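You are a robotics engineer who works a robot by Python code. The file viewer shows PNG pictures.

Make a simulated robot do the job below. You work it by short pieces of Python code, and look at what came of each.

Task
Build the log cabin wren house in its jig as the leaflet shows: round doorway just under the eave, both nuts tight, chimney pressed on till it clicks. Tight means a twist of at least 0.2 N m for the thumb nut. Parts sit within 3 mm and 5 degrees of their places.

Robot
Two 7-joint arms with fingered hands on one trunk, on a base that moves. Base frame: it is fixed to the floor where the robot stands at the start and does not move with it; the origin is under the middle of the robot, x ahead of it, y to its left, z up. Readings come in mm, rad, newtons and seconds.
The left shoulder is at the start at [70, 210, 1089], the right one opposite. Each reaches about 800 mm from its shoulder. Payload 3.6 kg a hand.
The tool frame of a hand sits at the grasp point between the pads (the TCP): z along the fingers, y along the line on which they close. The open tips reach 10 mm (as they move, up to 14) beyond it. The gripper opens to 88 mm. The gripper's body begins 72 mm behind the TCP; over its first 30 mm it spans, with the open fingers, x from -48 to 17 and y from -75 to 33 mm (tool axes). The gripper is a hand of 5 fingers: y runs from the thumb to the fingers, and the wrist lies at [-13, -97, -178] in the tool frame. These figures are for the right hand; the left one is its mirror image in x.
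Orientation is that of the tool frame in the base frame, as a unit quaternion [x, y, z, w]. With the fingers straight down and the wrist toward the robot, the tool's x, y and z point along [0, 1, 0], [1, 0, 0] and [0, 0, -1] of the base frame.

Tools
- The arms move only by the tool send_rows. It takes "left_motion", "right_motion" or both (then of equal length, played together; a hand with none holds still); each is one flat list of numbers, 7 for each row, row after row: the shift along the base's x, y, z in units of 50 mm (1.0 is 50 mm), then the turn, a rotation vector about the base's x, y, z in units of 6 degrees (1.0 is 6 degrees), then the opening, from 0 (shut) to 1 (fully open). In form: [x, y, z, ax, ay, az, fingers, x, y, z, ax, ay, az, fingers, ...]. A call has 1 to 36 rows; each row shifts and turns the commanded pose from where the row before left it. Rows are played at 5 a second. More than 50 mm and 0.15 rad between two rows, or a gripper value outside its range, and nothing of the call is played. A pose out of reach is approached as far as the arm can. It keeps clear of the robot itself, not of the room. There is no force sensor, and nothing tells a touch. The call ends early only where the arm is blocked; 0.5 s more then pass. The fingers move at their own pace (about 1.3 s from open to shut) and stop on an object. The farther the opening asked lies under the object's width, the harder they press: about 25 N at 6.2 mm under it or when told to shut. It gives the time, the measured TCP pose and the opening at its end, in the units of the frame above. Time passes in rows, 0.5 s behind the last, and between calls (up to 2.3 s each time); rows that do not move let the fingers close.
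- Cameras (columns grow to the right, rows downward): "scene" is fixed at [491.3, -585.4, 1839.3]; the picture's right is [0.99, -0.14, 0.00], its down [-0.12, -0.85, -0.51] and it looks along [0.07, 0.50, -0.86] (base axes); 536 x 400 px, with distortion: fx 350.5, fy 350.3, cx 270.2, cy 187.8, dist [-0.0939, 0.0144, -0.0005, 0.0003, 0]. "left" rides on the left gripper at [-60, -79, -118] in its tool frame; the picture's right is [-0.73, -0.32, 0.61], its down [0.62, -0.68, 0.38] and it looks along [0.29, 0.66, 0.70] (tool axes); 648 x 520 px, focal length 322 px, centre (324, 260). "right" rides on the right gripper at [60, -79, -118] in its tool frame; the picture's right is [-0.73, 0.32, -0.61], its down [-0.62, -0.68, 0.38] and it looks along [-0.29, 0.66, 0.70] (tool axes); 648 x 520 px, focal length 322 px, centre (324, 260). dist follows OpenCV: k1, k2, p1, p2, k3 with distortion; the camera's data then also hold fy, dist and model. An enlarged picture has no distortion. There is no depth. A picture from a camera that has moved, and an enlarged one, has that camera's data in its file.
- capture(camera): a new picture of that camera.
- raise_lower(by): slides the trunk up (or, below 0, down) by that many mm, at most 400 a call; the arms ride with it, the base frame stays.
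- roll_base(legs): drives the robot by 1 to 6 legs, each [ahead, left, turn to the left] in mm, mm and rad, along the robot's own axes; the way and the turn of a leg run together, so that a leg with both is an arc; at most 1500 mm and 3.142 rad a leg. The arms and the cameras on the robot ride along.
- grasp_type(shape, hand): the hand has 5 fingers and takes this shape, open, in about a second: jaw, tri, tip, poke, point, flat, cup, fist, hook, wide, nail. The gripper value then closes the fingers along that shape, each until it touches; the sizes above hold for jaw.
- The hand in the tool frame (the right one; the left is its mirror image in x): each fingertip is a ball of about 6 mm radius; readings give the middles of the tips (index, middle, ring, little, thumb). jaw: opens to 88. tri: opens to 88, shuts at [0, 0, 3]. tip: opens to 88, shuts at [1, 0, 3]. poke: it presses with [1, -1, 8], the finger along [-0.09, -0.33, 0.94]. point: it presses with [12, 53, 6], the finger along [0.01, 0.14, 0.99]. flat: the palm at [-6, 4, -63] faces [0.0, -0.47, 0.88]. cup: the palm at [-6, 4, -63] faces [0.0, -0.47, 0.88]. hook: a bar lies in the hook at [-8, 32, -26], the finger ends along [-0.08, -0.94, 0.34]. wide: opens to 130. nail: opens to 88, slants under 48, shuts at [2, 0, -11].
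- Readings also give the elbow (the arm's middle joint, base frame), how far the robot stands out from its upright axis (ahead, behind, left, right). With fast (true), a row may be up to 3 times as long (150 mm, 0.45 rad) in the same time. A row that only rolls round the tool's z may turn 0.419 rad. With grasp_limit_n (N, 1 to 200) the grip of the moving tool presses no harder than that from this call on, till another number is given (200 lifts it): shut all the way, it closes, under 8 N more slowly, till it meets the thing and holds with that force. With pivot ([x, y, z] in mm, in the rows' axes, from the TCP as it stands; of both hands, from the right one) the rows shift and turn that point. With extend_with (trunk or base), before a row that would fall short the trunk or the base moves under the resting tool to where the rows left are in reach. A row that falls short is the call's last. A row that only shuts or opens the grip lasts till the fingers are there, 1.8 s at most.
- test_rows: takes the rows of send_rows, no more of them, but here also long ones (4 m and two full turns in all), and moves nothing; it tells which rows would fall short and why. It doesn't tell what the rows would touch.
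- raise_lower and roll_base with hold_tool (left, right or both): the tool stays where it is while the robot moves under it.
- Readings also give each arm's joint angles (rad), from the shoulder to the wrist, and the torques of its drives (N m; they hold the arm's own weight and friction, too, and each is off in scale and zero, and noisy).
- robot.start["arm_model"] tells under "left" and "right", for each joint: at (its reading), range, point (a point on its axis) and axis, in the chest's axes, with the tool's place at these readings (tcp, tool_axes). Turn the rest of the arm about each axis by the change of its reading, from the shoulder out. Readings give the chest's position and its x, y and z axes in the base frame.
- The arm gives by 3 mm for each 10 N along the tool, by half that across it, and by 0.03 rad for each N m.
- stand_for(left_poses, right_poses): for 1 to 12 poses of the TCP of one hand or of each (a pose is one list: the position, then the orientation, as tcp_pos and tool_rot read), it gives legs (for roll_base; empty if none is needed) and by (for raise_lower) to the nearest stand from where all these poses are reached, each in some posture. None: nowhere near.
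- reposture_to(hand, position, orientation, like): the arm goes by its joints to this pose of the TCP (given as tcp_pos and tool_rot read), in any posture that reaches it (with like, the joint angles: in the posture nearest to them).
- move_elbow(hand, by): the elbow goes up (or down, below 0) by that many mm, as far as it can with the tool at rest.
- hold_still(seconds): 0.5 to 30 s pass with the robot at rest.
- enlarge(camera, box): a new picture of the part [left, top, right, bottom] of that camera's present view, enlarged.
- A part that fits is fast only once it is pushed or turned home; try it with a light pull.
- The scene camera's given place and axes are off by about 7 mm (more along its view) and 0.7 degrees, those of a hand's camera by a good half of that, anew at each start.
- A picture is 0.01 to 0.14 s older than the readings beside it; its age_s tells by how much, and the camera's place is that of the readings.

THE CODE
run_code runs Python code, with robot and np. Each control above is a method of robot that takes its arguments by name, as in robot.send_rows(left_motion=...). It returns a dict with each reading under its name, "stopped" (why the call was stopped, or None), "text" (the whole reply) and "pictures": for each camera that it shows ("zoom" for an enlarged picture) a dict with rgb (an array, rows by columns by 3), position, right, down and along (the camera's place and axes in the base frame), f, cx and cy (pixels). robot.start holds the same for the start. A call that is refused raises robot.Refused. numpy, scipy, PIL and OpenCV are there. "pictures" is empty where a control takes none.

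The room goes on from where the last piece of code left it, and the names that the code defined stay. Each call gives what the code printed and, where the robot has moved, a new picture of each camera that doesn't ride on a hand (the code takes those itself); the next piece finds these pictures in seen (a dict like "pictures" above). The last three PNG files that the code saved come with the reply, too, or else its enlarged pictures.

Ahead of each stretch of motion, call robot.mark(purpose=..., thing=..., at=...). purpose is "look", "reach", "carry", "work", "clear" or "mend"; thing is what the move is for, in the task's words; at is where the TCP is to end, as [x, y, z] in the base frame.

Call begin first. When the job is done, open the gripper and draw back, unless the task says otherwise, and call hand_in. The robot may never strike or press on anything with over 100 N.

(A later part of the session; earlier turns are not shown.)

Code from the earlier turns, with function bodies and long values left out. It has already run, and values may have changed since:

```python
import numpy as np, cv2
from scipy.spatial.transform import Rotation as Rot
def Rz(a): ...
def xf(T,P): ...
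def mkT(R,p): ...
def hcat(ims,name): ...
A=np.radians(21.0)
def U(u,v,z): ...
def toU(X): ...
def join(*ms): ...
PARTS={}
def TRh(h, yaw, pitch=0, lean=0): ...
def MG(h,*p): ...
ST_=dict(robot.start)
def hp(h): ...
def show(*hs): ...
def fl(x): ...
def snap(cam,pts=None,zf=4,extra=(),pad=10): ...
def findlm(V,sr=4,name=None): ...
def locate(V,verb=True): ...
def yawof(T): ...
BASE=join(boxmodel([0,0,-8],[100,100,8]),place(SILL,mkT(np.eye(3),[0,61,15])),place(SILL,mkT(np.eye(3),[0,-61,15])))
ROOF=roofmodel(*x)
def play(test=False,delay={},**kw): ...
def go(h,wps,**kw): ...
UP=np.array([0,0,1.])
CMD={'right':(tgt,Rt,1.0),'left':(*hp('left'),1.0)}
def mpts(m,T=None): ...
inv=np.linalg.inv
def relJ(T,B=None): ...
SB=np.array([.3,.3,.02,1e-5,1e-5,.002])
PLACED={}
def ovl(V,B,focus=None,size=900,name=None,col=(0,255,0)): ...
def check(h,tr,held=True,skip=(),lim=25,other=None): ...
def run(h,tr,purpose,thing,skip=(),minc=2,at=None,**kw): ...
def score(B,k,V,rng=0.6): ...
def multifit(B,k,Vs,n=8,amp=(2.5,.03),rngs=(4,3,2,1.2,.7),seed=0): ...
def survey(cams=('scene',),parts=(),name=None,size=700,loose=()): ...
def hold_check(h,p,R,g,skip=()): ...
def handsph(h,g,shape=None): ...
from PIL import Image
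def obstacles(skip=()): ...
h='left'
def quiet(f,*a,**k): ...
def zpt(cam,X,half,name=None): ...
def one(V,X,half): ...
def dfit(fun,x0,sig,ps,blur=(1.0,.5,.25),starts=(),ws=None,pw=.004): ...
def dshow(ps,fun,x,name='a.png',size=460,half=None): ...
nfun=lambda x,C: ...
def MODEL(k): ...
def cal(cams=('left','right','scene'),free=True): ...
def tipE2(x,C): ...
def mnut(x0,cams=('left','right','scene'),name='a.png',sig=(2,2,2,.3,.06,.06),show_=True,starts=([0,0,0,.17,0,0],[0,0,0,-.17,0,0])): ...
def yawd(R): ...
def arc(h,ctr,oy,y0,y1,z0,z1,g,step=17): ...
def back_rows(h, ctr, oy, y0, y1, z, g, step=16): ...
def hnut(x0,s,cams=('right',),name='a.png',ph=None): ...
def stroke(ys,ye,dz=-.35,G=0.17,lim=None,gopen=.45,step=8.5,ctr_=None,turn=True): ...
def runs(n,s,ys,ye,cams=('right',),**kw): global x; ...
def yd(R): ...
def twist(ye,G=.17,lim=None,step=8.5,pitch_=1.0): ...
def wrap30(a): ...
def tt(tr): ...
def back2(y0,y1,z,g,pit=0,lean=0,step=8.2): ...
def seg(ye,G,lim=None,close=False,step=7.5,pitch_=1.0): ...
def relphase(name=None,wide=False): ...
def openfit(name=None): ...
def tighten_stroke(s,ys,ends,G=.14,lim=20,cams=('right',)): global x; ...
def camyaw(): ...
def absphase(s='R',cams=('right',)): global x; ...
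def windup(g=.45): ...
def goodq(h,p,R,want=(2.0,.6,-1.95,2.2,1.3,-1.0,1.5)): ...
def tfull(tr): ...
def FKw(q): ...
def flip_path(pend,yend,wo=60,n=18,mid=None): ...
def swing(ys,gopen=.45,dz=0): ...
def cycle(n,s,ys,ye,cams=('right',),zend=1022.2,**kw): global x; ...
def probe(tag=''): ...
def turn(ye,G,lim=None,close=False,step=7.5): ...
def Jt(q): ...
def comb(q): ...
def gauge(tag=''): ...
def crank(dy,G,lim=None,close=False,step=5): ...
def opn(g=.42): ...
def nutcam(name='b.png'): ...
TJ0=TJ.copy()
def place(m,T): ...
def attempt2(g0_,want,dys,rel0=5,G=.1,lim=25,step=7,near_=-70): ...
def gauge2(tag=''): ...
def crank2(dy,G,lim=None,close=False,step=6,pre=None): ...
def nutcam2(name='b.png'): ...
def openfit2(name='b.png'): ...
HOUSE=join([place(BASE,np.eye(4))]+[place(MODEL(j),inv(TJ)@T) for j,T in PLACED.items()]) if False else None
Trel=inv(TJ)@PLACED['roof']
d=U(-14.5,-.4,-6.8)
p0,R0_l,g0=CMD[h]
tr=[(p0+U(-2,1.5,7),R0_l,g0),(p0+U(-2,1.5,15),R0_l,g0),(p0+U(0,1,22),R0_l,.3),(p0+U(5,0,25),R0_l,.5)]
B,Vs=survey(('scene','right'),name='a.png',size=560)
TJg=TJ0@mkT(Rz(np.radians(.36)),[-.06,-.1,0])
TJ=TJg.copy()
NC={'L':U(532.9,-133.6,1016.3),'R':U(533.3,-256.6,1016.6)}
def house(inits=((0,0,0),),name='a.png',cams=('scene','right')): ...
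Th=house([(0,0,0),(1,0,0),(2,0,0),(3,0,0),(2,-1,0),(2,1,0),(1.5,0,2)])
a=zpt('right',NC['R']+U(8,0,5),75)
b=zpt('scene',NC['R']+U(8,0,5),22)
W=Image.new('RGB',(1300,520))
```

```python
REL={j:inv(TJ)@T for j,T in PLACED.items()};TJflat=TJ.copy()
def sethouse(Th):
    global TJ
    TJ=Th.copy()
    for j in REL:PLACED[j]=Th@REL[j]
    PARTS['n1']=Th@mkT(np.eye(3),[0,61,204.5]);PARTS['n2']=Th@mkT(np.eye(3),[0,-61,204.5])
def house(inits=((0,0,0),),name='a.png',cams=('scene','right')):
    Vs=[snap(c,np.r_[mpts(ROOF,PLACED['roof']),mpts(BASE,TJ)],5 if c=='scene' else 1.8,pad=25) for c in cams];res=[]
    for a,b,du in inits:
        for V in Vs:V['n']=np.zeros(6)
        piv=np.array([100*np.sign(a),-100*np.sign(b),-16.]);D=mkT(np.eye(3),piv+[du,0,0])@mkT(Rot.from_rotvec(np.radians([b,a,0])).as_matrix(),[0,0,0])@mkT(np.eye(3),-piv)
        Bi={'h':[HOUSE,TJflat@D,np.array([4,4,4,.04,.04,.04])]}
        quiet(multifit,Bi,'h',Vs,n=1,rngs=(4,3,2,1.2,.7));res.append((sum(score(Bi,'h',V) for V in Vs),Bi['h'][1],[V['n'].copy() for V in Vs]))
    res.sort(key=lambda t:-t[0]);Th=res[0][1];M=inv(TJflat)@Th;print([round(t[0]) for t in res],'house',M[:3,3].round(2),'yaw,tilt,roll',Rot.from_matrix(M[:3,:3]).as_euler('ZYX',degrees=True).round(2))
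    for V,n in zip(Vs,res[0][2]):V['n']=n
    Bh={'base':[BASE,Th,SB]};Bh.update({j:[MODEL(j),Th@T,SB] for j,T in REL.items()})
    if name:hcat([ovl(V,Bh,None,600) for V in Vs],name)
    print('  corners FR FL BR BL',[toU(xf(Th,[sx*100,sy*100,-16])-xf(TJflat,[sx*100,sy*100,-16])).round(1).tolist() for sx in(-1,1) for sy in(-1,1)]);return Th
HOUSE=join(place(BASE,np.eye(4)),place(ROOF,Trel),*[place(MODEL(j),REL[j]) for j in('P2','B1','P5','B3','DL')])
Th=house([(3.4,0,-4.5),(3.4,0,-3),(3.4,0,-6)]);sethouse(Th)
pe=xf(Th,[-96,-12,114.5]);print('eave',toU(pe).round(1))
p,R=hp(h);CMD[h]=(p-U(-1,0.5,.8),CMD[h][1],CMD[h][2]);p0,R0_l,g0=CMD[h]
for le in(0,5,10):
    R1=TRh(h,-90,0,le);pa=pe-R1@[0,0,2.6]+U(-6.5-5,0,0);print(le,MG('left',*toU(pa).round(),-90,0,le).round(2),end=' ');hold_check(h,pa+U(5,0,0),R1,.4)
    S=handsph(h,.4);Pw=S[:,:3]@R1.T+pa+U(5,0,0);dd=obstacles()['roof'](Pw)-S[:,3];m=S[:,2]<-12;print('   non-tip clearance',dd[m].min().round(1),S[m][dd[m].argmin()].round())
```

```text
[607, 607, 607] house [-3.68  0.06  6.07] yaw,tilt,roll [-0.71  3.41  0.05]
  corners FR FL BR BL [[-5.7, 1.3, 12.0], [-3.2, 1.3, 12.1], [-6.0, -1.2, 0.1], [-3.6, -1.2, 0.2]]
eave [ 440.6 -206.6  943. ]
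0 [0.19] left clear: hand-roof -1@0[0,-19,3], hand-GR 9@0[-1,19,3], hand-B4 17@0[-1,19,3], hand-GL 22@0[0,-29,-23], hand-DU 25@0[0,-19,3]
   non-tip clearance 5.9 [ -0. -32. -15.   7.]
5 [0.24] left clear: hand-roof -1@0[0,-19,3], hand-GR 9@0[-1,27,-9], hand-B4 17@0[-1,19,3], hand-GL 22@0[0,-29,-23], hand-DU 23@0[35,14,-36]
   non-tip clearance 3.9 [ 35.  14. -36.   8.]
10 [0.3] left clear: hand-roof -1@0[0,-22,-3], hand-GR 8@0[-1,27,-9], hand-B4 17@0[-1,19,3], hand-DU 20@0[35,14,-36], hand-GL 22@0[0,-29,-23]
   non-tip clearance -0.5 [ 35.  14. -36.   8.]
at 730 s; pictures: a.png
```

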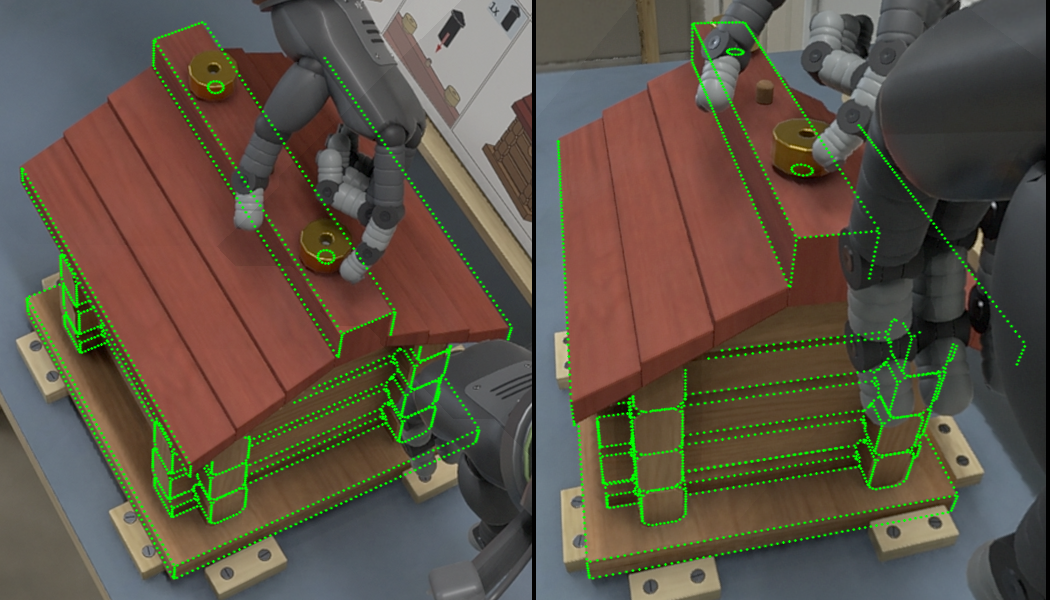

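```python
import inspect
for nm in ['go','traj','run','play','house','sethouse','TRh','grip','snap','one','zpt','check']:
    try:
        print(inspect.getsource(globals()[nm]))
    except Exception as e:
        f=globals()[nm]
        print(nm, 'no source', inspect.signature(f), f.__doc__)
show()
```

```text
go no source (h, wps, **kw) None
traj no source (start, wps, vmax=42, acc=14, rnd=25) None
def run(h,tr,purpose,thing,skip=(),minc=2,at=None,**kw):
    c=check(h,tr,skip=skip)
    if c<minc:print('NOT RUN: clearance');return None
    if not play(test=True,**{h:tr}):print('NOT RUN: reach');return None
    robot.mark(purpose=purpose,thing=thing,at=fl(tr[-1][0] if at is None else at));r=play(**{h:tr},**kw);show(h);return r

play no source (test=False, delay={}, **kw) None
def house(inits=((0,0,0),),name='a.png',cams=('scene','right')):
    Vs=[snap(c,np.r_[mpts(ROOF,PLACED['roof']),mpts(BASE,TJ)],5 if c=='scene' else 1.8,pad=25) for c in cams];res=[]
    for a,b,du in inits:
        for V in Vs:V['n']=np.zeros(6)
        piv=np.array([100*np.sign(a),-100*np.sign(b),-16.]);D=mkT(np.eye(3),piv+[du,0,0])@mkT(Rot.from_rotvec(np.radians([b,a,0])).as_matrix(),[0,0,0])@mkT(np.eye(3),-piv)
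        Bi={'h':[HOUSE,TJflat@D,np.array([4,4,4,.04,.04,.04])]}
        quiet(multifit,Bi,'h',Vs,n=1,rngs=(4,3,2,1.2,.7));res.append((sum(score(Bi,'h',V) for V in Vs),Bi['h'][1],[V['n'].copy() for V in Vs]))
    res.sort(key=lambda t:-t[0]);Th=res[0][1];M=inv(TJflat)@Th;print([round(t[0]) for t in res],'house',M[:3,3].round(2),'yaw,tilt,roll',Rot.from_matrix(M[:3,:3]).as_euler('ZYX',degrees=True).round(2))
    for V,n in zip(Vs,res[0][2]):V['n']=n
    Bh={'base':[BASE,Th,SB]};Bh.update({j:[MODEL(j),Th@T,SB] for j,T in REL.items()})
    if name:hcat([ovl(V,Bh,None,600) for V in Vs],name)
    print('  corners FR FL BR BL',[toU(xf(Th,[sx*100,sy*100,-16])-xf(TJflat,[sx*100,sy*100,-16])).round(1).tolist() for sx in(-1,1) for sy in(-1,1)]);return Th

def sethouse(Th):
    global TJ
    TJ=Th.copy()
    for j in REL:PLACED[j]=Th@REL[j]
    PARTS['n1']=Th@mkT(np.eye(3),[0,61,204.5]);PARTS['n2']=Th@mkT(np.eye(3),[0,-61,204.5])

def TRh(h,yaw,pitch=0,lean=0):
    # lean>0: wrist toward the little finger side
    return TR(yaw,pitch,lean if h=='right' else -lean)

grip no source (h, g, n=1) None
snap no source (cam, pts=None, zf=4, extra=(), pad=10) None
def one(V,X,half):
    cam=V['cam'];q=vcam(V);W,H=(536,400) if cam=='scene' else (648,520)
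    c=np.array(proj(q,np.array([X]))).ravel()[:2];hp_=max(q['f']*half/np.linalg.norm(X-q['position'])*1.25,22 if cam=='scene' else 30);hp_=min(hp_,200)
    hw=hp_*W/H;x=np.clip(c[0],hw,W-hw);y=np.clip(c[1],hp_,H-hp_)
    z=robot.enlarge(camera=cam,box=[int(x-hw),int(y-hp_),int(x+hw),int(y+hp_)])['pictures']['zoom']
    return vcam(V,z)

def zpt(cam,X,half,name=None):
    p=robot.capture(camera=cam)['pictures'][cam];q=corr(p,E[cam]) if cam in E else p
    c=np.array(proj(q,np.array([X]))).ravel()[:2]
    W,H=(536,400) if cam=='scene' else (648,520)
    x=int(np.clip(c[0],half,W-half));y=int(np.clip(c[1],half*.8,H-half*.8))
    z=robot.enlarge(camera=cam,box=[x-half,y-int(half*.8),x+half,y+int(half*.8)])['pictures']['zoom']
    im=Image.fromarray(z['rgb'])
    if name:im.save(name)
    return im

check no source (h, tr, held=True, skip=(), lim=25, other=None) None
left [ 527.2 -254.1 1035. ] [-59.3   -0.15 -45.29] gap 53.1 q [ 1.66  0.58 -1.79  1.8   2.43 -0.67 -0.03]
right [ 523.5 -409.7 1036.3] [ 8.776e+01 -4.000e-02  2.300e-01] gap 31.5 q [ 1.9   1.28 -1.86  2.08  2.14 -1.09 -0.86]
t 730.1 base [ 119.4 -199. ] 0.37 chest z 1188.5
at 730 s; pictures: none, as the robot has not moved
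```

```python
Th=house([(3.4,0,-4),(0,0,0)])
ps=[robot.capture(camera=c)['pictures'][c]['rgb'] for c in ('scene','left','right')]
Image.fromarray(np.hstack([ps[1],ps[2]])).save('b.png')
zpt('scene',U(533,-195,900),90,'c.png')
```

```text
[606, 358] house [-3.77  0.14  5.84] yaw,tilt,roll [-0.67  3.45  0.01]
  corners FR FL BR BL [[-5.7, 1.3, 11.9], [-3.4, 1.3, 11.9], [-6.1, -1.1, -0.2], [-3.7, -1.0, -0.1]]
## go (h, wps, **kw) ('traj', 'CMD')
## traj (start, wps, vmax=42, acc=14, rnd=25) ('Rot', 'from_matrix', 'as_quat', 'len', 'max', 'np', 'linalg', 'norm', 'T', 'as_rotvec', 'int', 'arange', 'list', 'from_rotvec', 'array', 'float', 'from_quat', 'maximum', 'diff', 'inv', 'magnitude', 'copy', 'range', 'min', 'sqrt', 'r_', 'cumsum', 'ceil', 'interp', 'append', 'as_matrix')
## play (test=False, delay={}, **kw) ('CMD', 'get', 'list', 'pop', 'max', 'values', 'len', 'int', 'np', 'ceil', 'robot', 'test_rows', 'items', 'torows', 'split', 'print', 'any', 'range', 'upd', 'send_rows', 'hp', 'toU', 'round', 'degrees', 'Rz', 'A', 'Rot', 'from_matrix', 'T', 'as_rotvec', 'ST_', 'start')
## check (h, tr, held=True, skip=(), lim=25, other=None) ('list', 'HELD', 'obstacles', 'CMD', 'slerp', 'enumerate', 'handsph', 'max', 'T', 'mpts', 'MODEL', 'mkT', 'append', 'np', 'zeros', 'len', 'min', 'r_', 'items', 'argmin', 'get', 'print', 'join', 'sorted')
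## grip (h, g, n=1) ('CMD',)
## leg_to (ub, vb, hd) ('ST_', 'Rz', 'uv2xy', 'A', 'np', 'radians', 'abs', 'linalg', 'solve', 'array', 'sin', 'cos', 'float')
at 730 s; pictures: a.png, b.png, c.png
```

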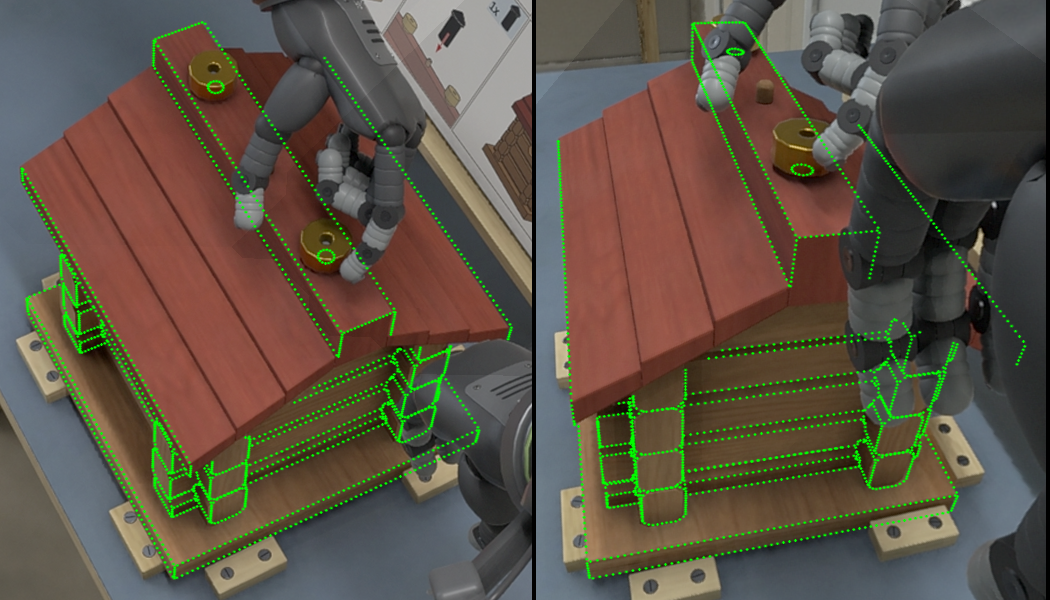

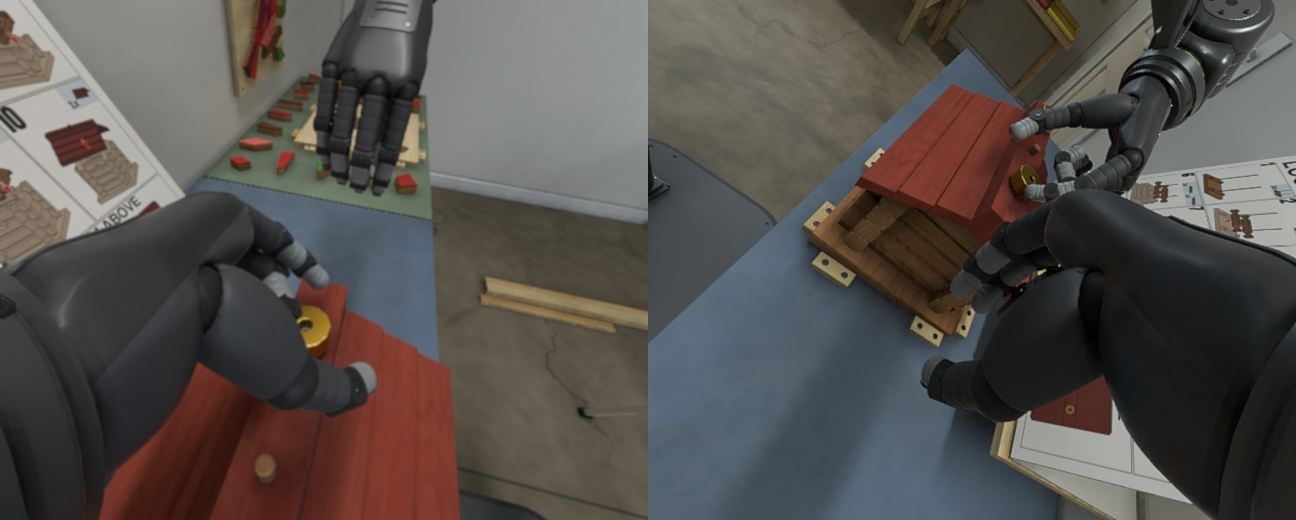

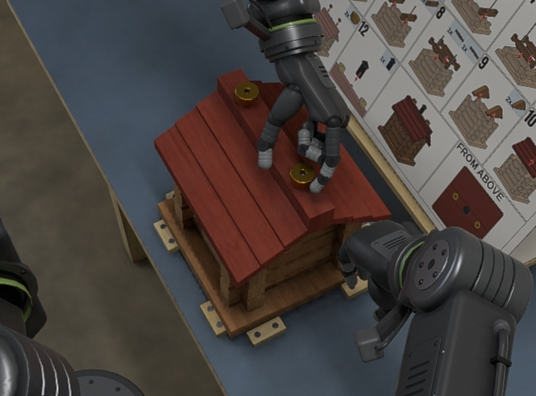

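```python
sethouse(Th)
for k in ['pe','pa']:
    print(k, toU(globals()[k]).round(1) if k in globals() else None)
print(yd(R1), R1.round(2))
print(toU(CMD[h][0]).round(1),yd(CMD[h][1]),CMD[h][2])
p,R=hp(h);F=np.array(ST_['left_fingertips']);print(F);print([toU(p+R@f).round(1).tolist() for f in F])
print('nut',toU(PARTS['n2'][:3,3]).round(1))
R1=TRh(h,-90)
Rm=TRh(h,-70,0,30)
p0=CMD[h][0]
wps=[(p0+U(0,0,22)-U(0,0,0),CMD[h][1],.5,30),(U(450,-222,1050),TRh(h,-80,0,15),.42,42),(pa+UP*45,R1,.4,42),(pa,R1,.4,25)]
tr=go(h,wps,rnd=20)
print(len(tr),tt(tr));check(h,tr)
for t in tr:print(toU(t[0]).round(0),round(yd(t[1])),round(t[2],2))
Image.fromarray(ps[0]).save('a.png')
```

```text
pe [ 440.6 -206.6  943. ]
pa [ 429.5 -206.6  945.6]
-90.0 [[ 0.92  0.36 -0.16]
 [ 0.35 -0.93 -0.06]
 [-0.17  0.   -0.98]]
[ 528.2 -254.6 1034.2] -59.00000000000184 0.5
[[  0.6  34.4   1.6]
 [  8.   -2.9 -38.6]
 [ 20.8  -5.5 -46.4]
 [ 30.4  -7.3 -52.6]
 [  0.  -29.2   2. ]]
[[544.2, -284.1, 1033.5], [554.2, -234.7, 1056.5], [565.4, -225.1, 1052.9], [574.0, -217.8, 1050.4], [511.1, -229.7, 1033.5]]
nut [ 541.6 -255.9 1026.9]
12 ok
left clear: hand-roof 4@11[0,-19,3], hand-n2 8@0[-1,19,3], hand-GR 14@11[-1,19,3], hand-rodR 19@0[-1,19,3], hand-B4 20@11[-1,19,3], hand-GL 22@11[0,-29,-23]
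[ 528. -255. 1040.] -59 0.5
[ 523. -253. 1055.] -60 0.5
[ 510. -247. 1055.] -64 0.48
[ 494. -240. 1053.] -68 0.47
[ 478. -234. 1052.] -73 0.45
[ 462. -227. 1051.] -77 0.43
[ 448. -220. 1042.] -81 0.42
[ 439. -214. 1017.] -85 0.41
[ 432. -208.  995.] -89 0.4
[ 430. -207.  971.] -90 0.4
[ 430. -207.  952.] -90 0.4
[ 430. -207.  946.] -90 0.4
at 730 s; pictures: scene, a.png
```

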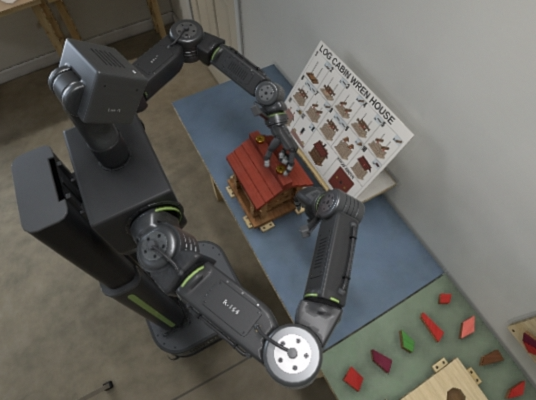

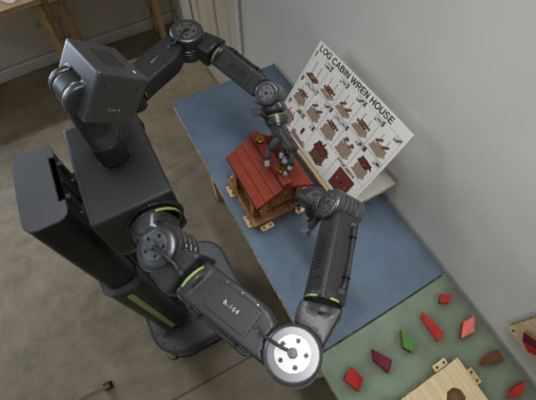

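```python
r=run(h,tr,'mend','cabin')
p,R=hp(h);F=np.array(ST_['left_fingertips']);print([toU(p+R@f).round(1).tolist() for f in F])
Th=house([(3.4,0,-4)])
Image.fromarray(np.hstack([np.array(zpt('right',U(435,-206,945),70).resize((648,520))),robot.capture(camera='left')['pictures']['left']['rgb']])).save('b.png')
```

```text
left clear: hand-roof 4@11[0,-19,3], hand-n2 8@0[-1,19,3], hand-GR 14@11[-1,19,3], hand-rodR 19@0[-1,19,3], hand-B4 20@11[-1,19,3], hand-GL 22@11[0,-29,-23]
12 rows: ['every row is in reach']
left 12 rows; err [-2.1  0.4  2.8] [ 0.13  0.09 -0.27] gap 36.1
{"left joints allow a turn about the tool's z of": [0.0, -0.524]}
left [ 427.4 -206.2  948.4] [-9.027e+01  1.300e-01 -9.000e-02] gap 36.1 q [ 1.93  0.52 -2.18  2.35  1.25 -0.43  0.37]
t 733.2 base [ 119.3 -198.8] 0.37 chest z 1188.4
[[427.5, -229.2, 945.7], [435.6, -202.5, 988.5], [448.3, -200.9, 994.8], [458.8, -199.2, 999.6], [427.5, -182.4, 946.0]]
[606] house [-4.02 -0.1   7.01] yaw,tilt,roll [-0.67  3.31  0.14]
  corners FR FL BR BL [[-6.0, 1.1, 12.6], [-3.6, 1.1, 13.1], [-6.3, -1.3, 1.0], [-3.9, -1.3, 1.5]]
at 733 s; pictures: scene, a.png, b.png
```

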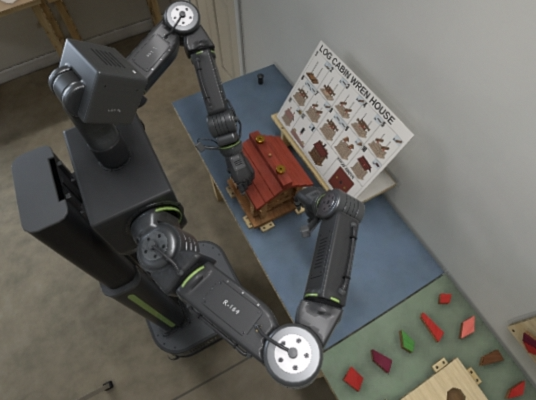

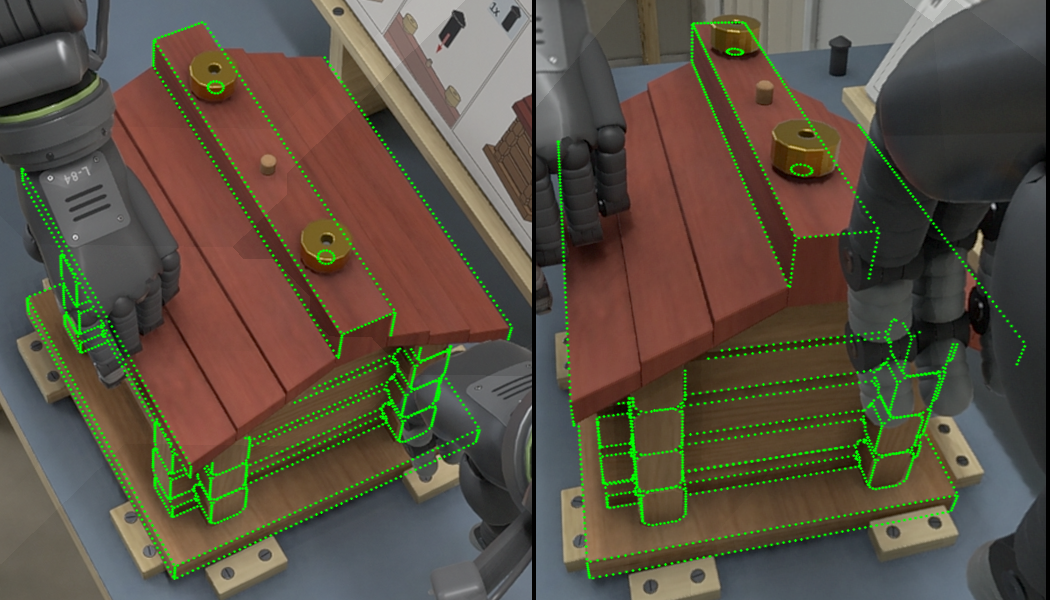

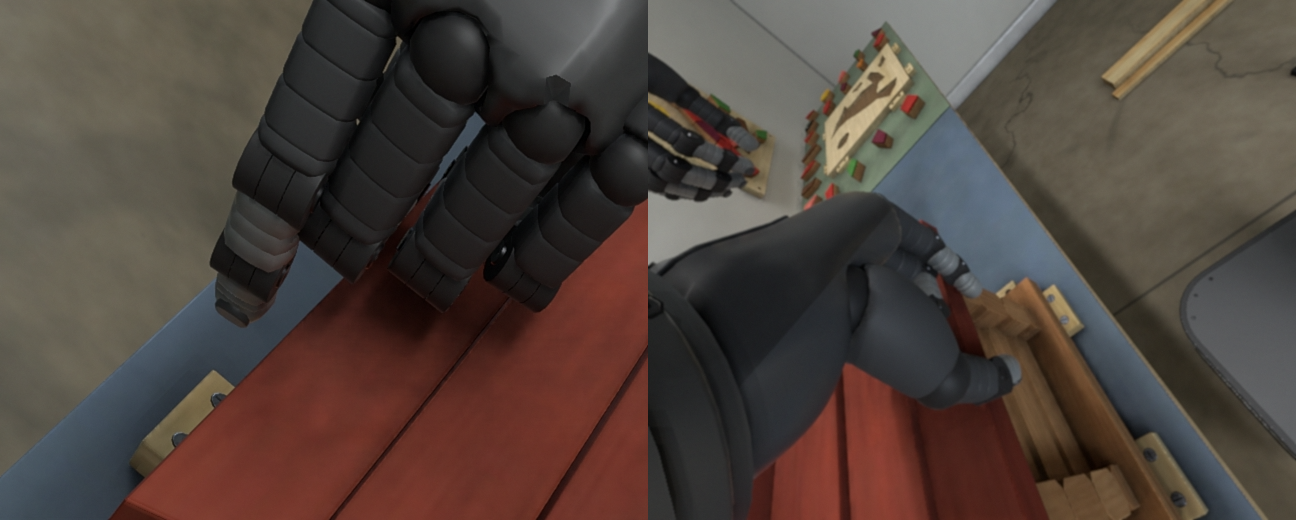

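```python
p0,R0,g0=CMD[h]
tr=[(p0+U(du,0,dz)-U(0,0,0),R0,g0) for du,dz in((4,-2),(8,-2.5),(11,-2.5),(13.5,-2.5),(15.5,-2.5))]
print(U(0,0,0))
check(h,tr[:2]);print(tt(tr))
robot.mark(purpose='mend',thing='cabin',at=fl(tr[-1][0]));r=play(left=tr);show(h)
p,R=hp(h);F=np.array(ST_['left_fingertips']);print([toU(p+R@f).round(1).tolist() for f in F])
Th=house([(3.4,0,0),(3.4,0,-4),(5,0,-4),(2,0,0)])
Image.fromarray(np.hstack([np.array(zpt('right',U(435,-206,945),70).resize((648,520))),robot.capture(camera='left')['pictures']['left']['rgb']])).save('b.png')
```

```text
[0. 0. 0.]
left clear: hand-roof -4@1[0,-19,3], hand-GR 6@1[-1,23,-3], hand-B4 14@1[-1,19,3], hand-DU 21@1[0,-19,3], hand-GL 22@1[0,-29,-23]
ok
left 5 rows; err [-2.5 -0.3  3.9] [ 0.    0.   -0.38] gap 35.7
{"left joints allow a turn about the tool's z of": [0.0, 0.0]}
left [ 442.5 -206.9  947. ] [-90.38   0.     0.  ] gap 35.7 q [ 1.97  0.5  -2.23  2.3   1.35 -0.37  0.27]
t 734.7 base [ 119.1 -198.9] 0.37 chest z 1189.1
[[441.4, -230.6, 944.4], [450.7, -203.2, 987.1], [463.4, -200.0, 993.2], [473.9, -199.9, 998.2], [441.1, -182.6, 944.6]]
[696, 696, 695, 435] house [1.11 0.1  6.29] yaw,tilt,roll [0.09 3.33 0.19]
  corners FR FL BR BL [[0.5, 0.0, 11.8], [0.2, 0.0, 12.5], [0.1, 0.3, 0.2], [-0.1, 0.3, 0.8]]
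at 735 s; pictures: scene, a.png, b.png
```

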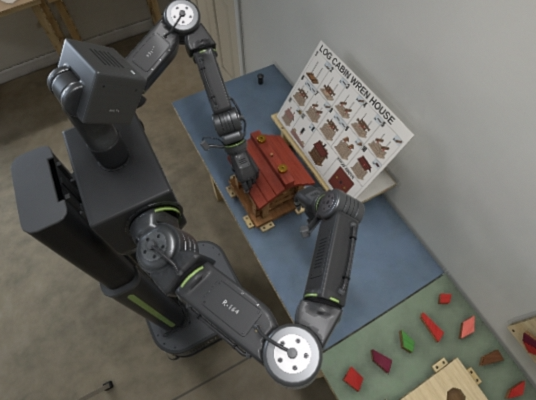

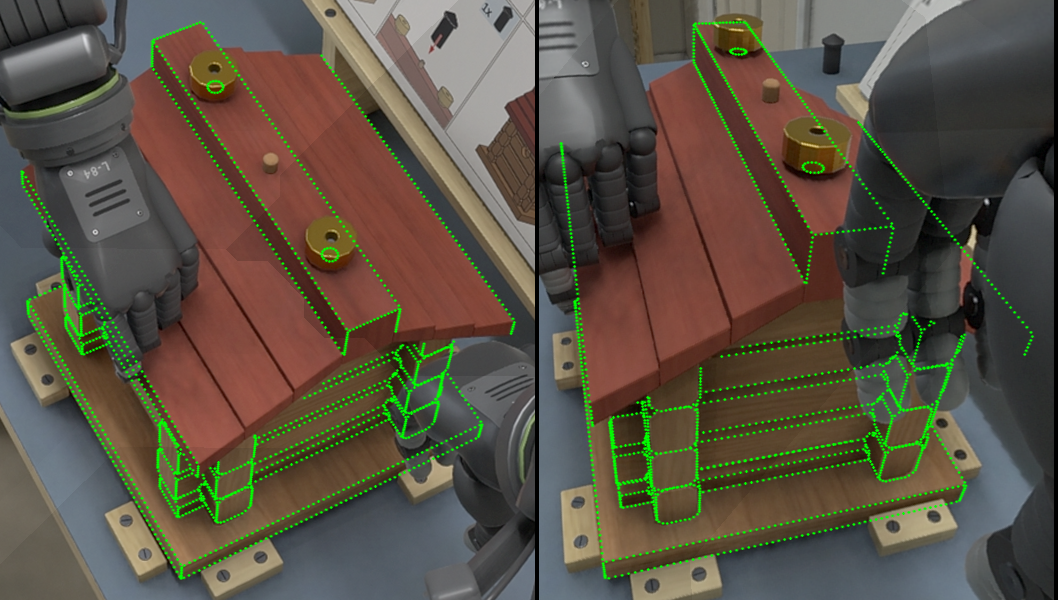

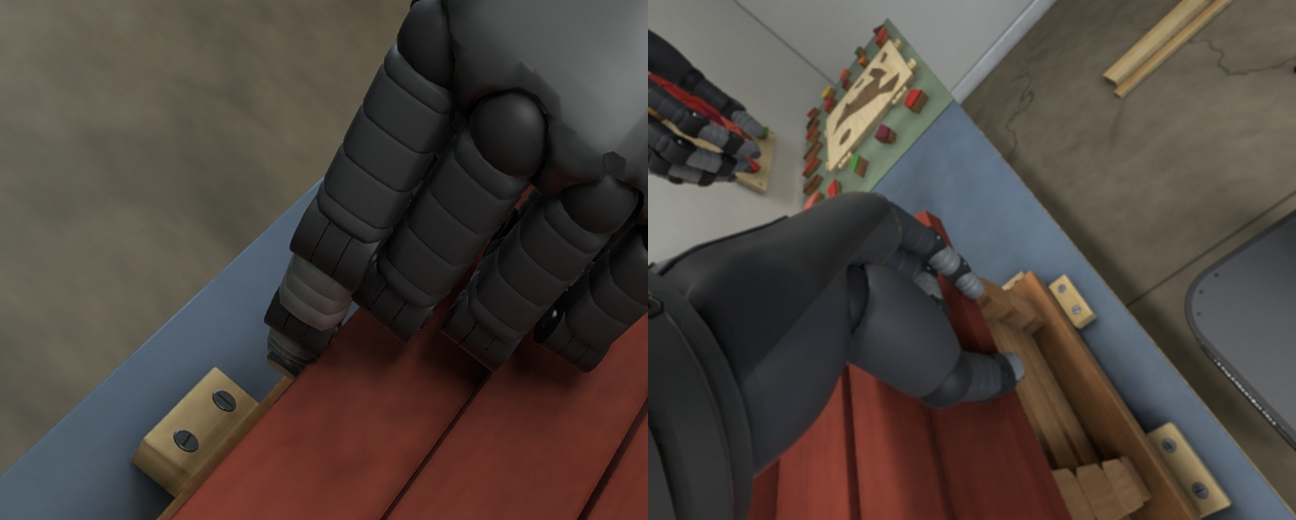

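```python
p0,R0,g0=CMD[h]
tr=[(p0+U(du,0,dz),R0,g0) for du,dz in((-1.2,0,),(-3,-2),(-5,-4.7),(-7,-7.4),(-9,-10),(-11.5,-11.5),(-14,-12))]
tr[0]=(p0+U(-1.2,0,-.8),R0,g0)
print(tt(tr))
robot.mark(purpose='mend',thing='cabin',at=fl(tr[-1][0]));r=play(left=tr);show(h)
p,R=hp(h);F=np.array(ST_['left_fingertips']);print([toU(p+R@f).round(1).tolist() for f in F])
Th=house([(3.4,0,0),(0,0,0),(1.7,0,0)])
Image.fromarray(np.hstack([np.array(zpt('right',U(435,-206,945),70).resize((648,520))),robot.capture(camera='left')['pictures']['left']['rgb']])).save('b.png')
```

```text
ok
left 7 rows; err [-1.4  0.3  3.1] [-0.02 -0.11 -0.27] gap 35.5
{"left joints allow a turn about the tool's z of": [0.0, -0.698]}
left [ 429.6 -206.3  934.2] [-9.027e+01 -2.000e-02  1.100e-01] gap 35.5 q [ 1.89  0.52 -2.19  2.34  1.18 -0.43  0.4 ]
t 736.5 base [ 119.2 -198.9] 0.37 chest z 1188.3
[[429.4, -230.7, 931.0], [437.7, -202.5, 974.3], [450.6, -200.5, 980.0], [460.9, -199.2, 985.5], [430.7, -182.8, 932.5]]
[869, 476, 278] house [1.11 0.13 6.05] yaw,tilt,roll [0.14 3.34 0.21]
  corners FR FL BR BL [[0.6, -0.0, 11.5], [0.1, -0.1, 12.3], [0.2, 0.4, -0.1], [-0.2, 0.4, 0.6]]
at 737 s; pictures: scene, a.png, b.png
```

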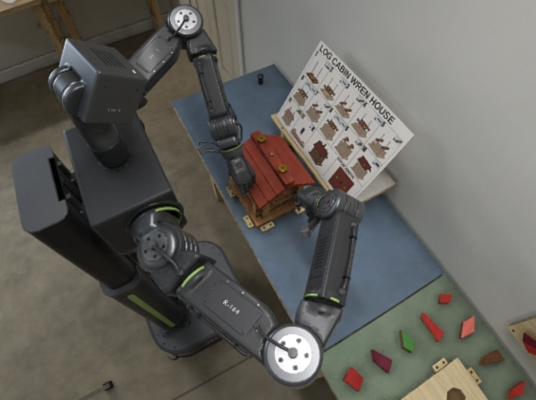

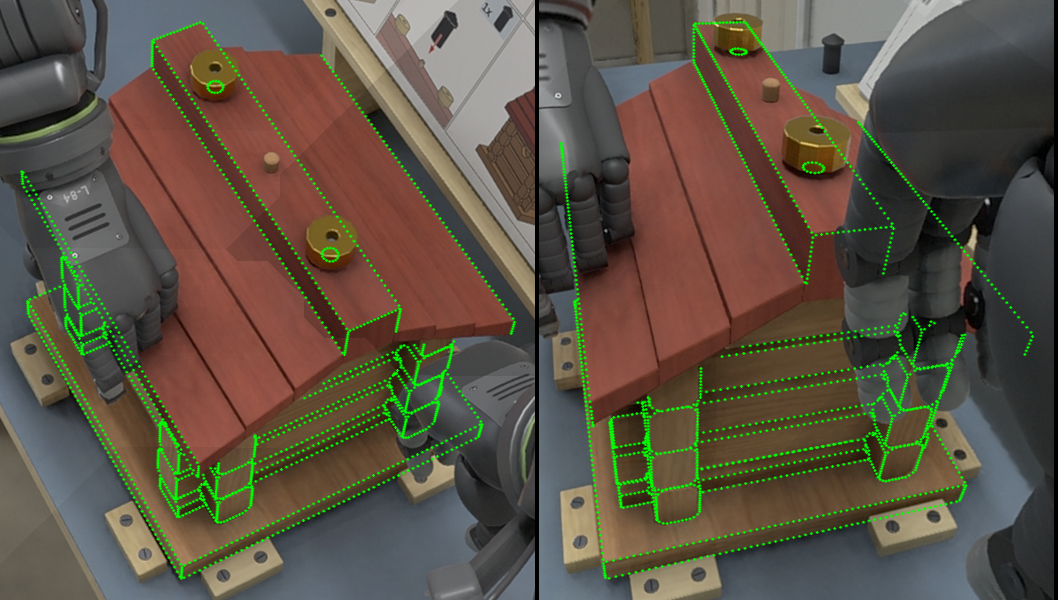

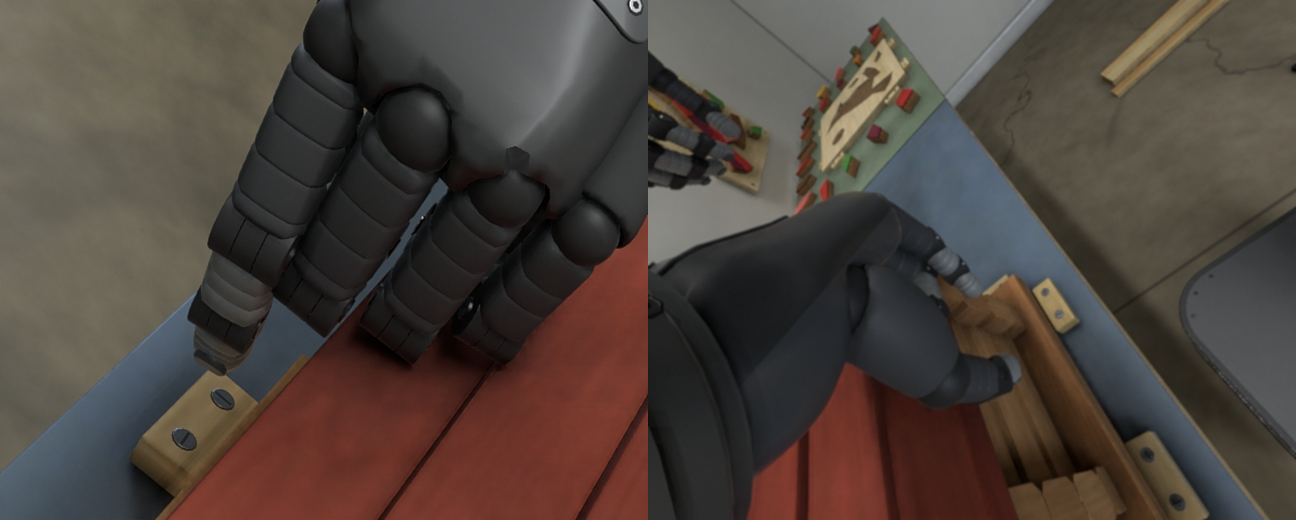

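```python
sethouse(Th)
ims=[]
for cam,X,half in (('right',U(433,-280,812),30),('right',U(633,-290,812),30),('left',U(433,-270,812),30),('left',U(433,-120,812),30),('scene',U(433,-280,812),22),('scene',U(433,-120,812),22)):
    ims.append(np.array(zpt(cam,X,half).resize((600,480))))
Image.fromarray(np.vstack([np.hstack(ims[:3]),np.hstack(ims[3:])])).save('a.png')
print(BASE if len(str(BASE))<3000 else str(BASE)[:3000])
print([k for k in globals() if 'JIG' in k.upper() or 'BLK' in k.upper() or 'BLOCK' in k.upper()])
```

```text
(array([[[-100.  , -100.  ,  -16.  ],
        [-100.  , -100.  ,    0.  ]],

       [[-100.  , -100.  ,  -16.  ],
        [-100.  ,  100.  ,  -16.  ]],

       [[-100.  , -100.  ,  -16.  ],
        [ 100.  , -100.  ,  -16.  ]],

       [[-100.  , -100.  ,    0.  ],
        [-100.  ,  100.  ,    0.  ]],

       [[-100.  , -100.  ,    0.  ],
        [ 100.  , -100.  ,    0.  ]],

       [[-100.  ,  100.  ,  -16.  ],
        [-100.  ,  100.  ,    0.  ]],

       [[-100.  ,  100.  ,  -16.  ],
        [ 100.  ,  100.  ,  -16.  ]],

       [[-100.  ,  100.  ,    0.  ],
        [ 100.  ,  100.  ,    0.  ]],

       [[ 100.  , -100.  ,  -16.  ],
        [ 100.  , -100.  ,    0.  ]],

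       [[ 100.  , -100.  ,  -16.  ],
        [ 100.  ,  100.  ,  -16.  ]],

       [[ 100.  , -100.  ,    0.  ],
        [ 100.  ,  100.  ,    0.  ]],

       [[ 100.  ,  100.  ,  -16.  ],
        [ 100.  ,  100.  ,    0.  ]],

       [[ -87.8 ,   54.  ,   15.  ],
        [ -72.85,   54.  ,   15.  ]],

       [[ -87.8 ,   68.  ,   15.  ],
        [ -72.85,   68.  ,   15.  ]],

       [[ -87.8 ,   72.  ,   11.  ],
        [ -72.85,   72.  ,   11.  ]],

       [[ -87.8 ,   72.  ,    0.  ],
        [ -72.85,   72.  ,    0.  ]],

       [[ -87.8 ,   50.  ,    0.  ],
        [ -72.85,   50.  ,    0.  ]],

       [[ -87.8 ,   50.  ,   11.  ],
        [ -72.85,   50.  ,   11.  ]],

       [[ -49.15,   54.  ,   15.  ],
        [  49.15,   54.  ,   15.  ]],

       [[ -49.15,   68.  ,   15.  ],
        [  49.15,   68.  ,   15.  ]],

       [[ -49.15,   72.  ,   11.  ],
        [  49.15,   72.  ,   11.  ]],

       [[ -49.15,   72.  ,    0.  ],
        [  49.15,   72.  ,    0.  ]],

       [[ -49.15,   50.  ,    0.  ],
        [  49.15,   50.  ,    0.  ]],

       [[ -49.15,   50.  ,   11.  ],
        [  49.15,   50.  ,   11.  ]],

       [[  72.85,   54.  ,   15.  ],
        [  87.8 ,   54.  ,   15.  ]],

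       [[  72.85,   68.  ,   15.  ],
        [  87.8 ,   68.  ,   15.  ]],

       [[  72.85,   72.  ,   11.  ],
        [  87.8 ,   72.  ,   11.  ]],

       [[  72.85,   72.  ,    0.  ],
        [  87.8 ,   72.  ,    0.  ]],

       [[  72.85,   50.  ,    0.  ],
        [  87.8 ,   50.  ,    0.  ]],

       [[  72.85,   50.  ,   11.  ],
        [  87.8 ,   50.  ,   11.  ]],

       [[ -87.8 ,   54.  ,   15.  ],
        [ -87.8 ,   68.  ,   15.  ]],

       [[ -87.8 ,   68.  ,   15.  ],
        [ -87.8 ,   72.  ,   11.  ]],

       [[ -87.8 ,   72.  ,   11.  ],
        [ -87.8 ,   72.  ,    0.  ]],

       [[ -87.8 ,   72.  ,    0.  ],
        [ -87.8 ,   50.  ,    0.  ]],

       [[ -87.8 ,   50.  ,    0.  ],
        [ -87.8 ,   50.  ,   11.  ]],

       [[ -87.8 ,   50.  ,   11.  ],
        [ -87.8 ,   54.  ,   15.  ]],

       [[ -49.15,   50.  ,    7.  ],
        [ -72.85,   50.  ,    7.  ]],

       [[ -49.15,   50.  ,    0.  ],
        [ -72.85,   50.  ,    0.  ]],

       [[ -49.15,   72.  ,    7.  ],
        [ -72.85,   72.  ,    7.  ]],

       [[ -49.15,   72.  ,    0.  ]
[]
at 737 s; pictures: a.png
```

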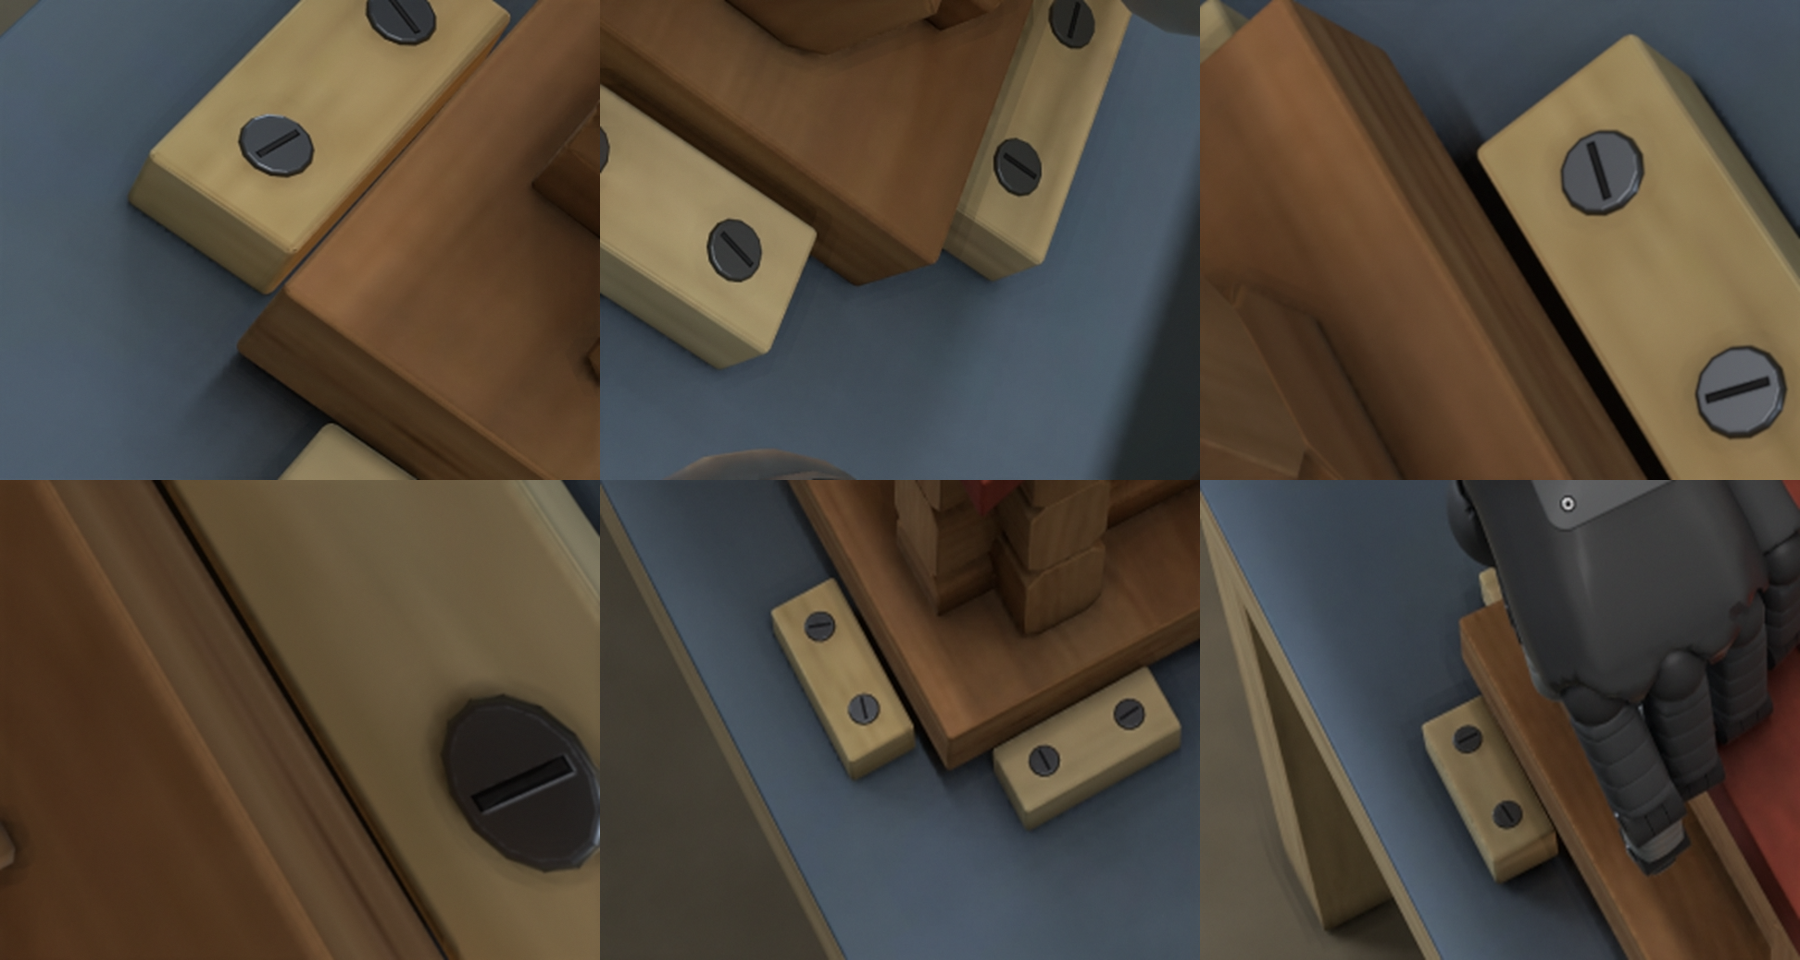

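```python
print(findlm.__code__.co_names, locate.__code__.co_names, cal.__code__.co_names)
for k in ('LM','LMS','SCR'):
    if k in globals():
        L=globals()[k];print(k,type(L))
        if isinstance(L,dict):
            for n,X in L.items():
                try:print(n,xf(inv(TJflat),np.array(X)).round(1))
                except Exception as e:print(n,X)
        else:print(np.array([xf(inv(TJflat),np.array(X)) for X in L]).round(1))
ims=[]
for cam,X,half in (('left',U(440,-95,812),60),('scene',U(450,-90,812),22),('right',U(440,-110,812),30),('left',U(433,-130,812),100)):
    ims.append(np.array(zpt(cam,X,half).resize((600,480))))
Image.fromarray(np.vstack([np.hstack(ims[:2]),np.hstack(ims[2:])])).save('a.png')
```

```text
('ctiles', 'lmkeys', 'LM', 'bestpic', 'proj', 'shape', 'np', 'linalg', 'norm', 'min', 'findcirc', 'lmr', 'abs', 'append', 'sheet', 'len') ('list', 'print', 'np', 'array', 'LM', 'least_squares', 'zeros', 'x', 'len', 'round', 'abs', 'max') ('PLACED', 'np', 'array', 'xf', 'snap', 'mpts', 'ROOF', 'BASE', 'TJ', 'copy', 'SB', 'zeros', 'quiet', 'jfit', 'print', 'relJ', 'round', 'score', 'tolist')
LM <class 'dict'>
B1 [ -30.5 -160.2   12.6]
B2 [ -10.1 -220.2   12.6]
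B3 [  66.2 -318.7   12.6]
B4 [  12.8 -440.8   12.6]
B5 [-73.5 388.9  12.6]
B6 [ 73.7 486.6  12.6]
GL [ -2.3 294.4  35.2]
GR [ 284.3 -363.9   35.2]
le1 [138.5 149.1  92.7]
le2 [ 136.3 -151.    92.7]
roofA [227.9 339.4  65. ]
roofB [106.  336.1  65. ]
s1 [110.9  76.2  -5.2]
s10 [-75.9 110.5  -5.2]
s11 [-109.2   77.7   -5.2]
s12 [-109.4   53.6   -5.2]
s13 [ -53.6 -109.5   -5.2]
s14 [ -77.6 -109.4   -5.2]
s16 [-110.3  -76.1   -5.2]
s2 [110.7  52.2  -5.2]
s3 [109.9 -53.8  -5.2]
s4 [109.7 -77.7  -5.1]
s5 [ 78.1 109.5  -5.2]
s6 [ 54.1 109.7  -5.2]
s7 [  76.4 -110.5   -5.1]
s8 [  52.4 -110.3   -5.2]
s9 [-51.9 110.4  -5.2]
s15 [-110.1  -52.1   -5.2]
at 737 s; pictures: a.png
```

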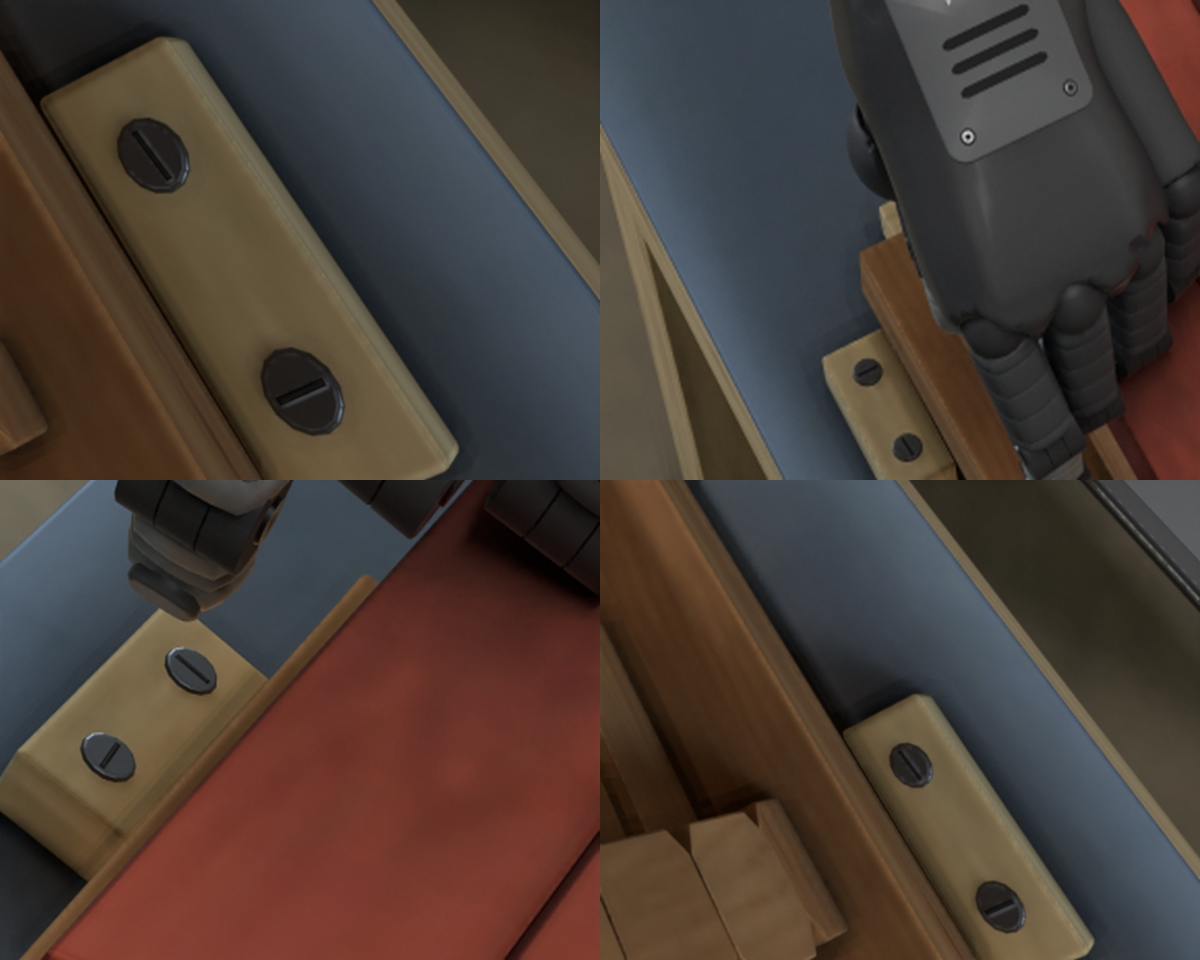

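```python
p0,R0,g0=CMD[h];print(toU(p0).round(1))
R2=TRh(h,-100);g2=.7
th=np.array([0,-(6+44*g2),2.])
def at_(u,v,z):return U(u,v,z)-R2@th
pA=at_(436,-141,940.5);pB=at_(448,-141,940.5)
tr=go(h,[(pA,R2,g2,25)])
check(h,tr)
tr+=[(pA+(pB-pA)*f,R2,g2) for f in(.35,.62,.83,1)]
print(tt(tr));check(h,tr[:-3]);print([toU(t[0]).round(0).tolist() for t in tr])
hold_check(h,at_(441,-141,943),R2,g2)
hold_check(h,at_(432,-141,932),R2,g2)
Image.fromarray(ps[0]).save('a.png')
```

```text
[ 431.  -206.6  931.1]
left clear: hand-roof -1@0[35,14,-36], hand-GL 11@3[0,-19,3], hand-B6 12@3[0,-19,3], hand-DU 13@0[35,14,-36], hand-GR 17@0[-1,19,3], hand-B4 21@0[-1,27,-9]
ok
left clear: hand-roof -3@4[0,-19,3], hand-GL 7@4[0,-19,3], hand-B6 9@4[0,-19,3], hand-DU 13@0[35,14,-36], hand-GR 17@0[-1,19,3], hand-B4 21@0[-1,27,-9]
[[431.0, -203.0, 933.0], [430.0, -192.0, 937.0], [430.0, -181.0, 941.0], [430.0, -177.0, 942.0], [434.0, -177.0, 942.0], [437.0, -177.0, 942.0], [440.0, -177.0, 942.0], [442.0, -177.0, 942.0]]
left clear: hand-roof -4@0[0,-19,3], hand-GL 6@0[0,-19,3], hand-B6 9@0[0,-19,3], hand-GR 22@0[-1,27,-9], hand-DU 22@0[0,-19,3]
left clear: hand-roof 5@0[0,-19,3], hand-GL 14@0[0,-19,3], hand-B6 15@0[0,-19,3], hand-DU 18@0[35,14,-36]
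at 737 s; pictures: scene, a.png
```

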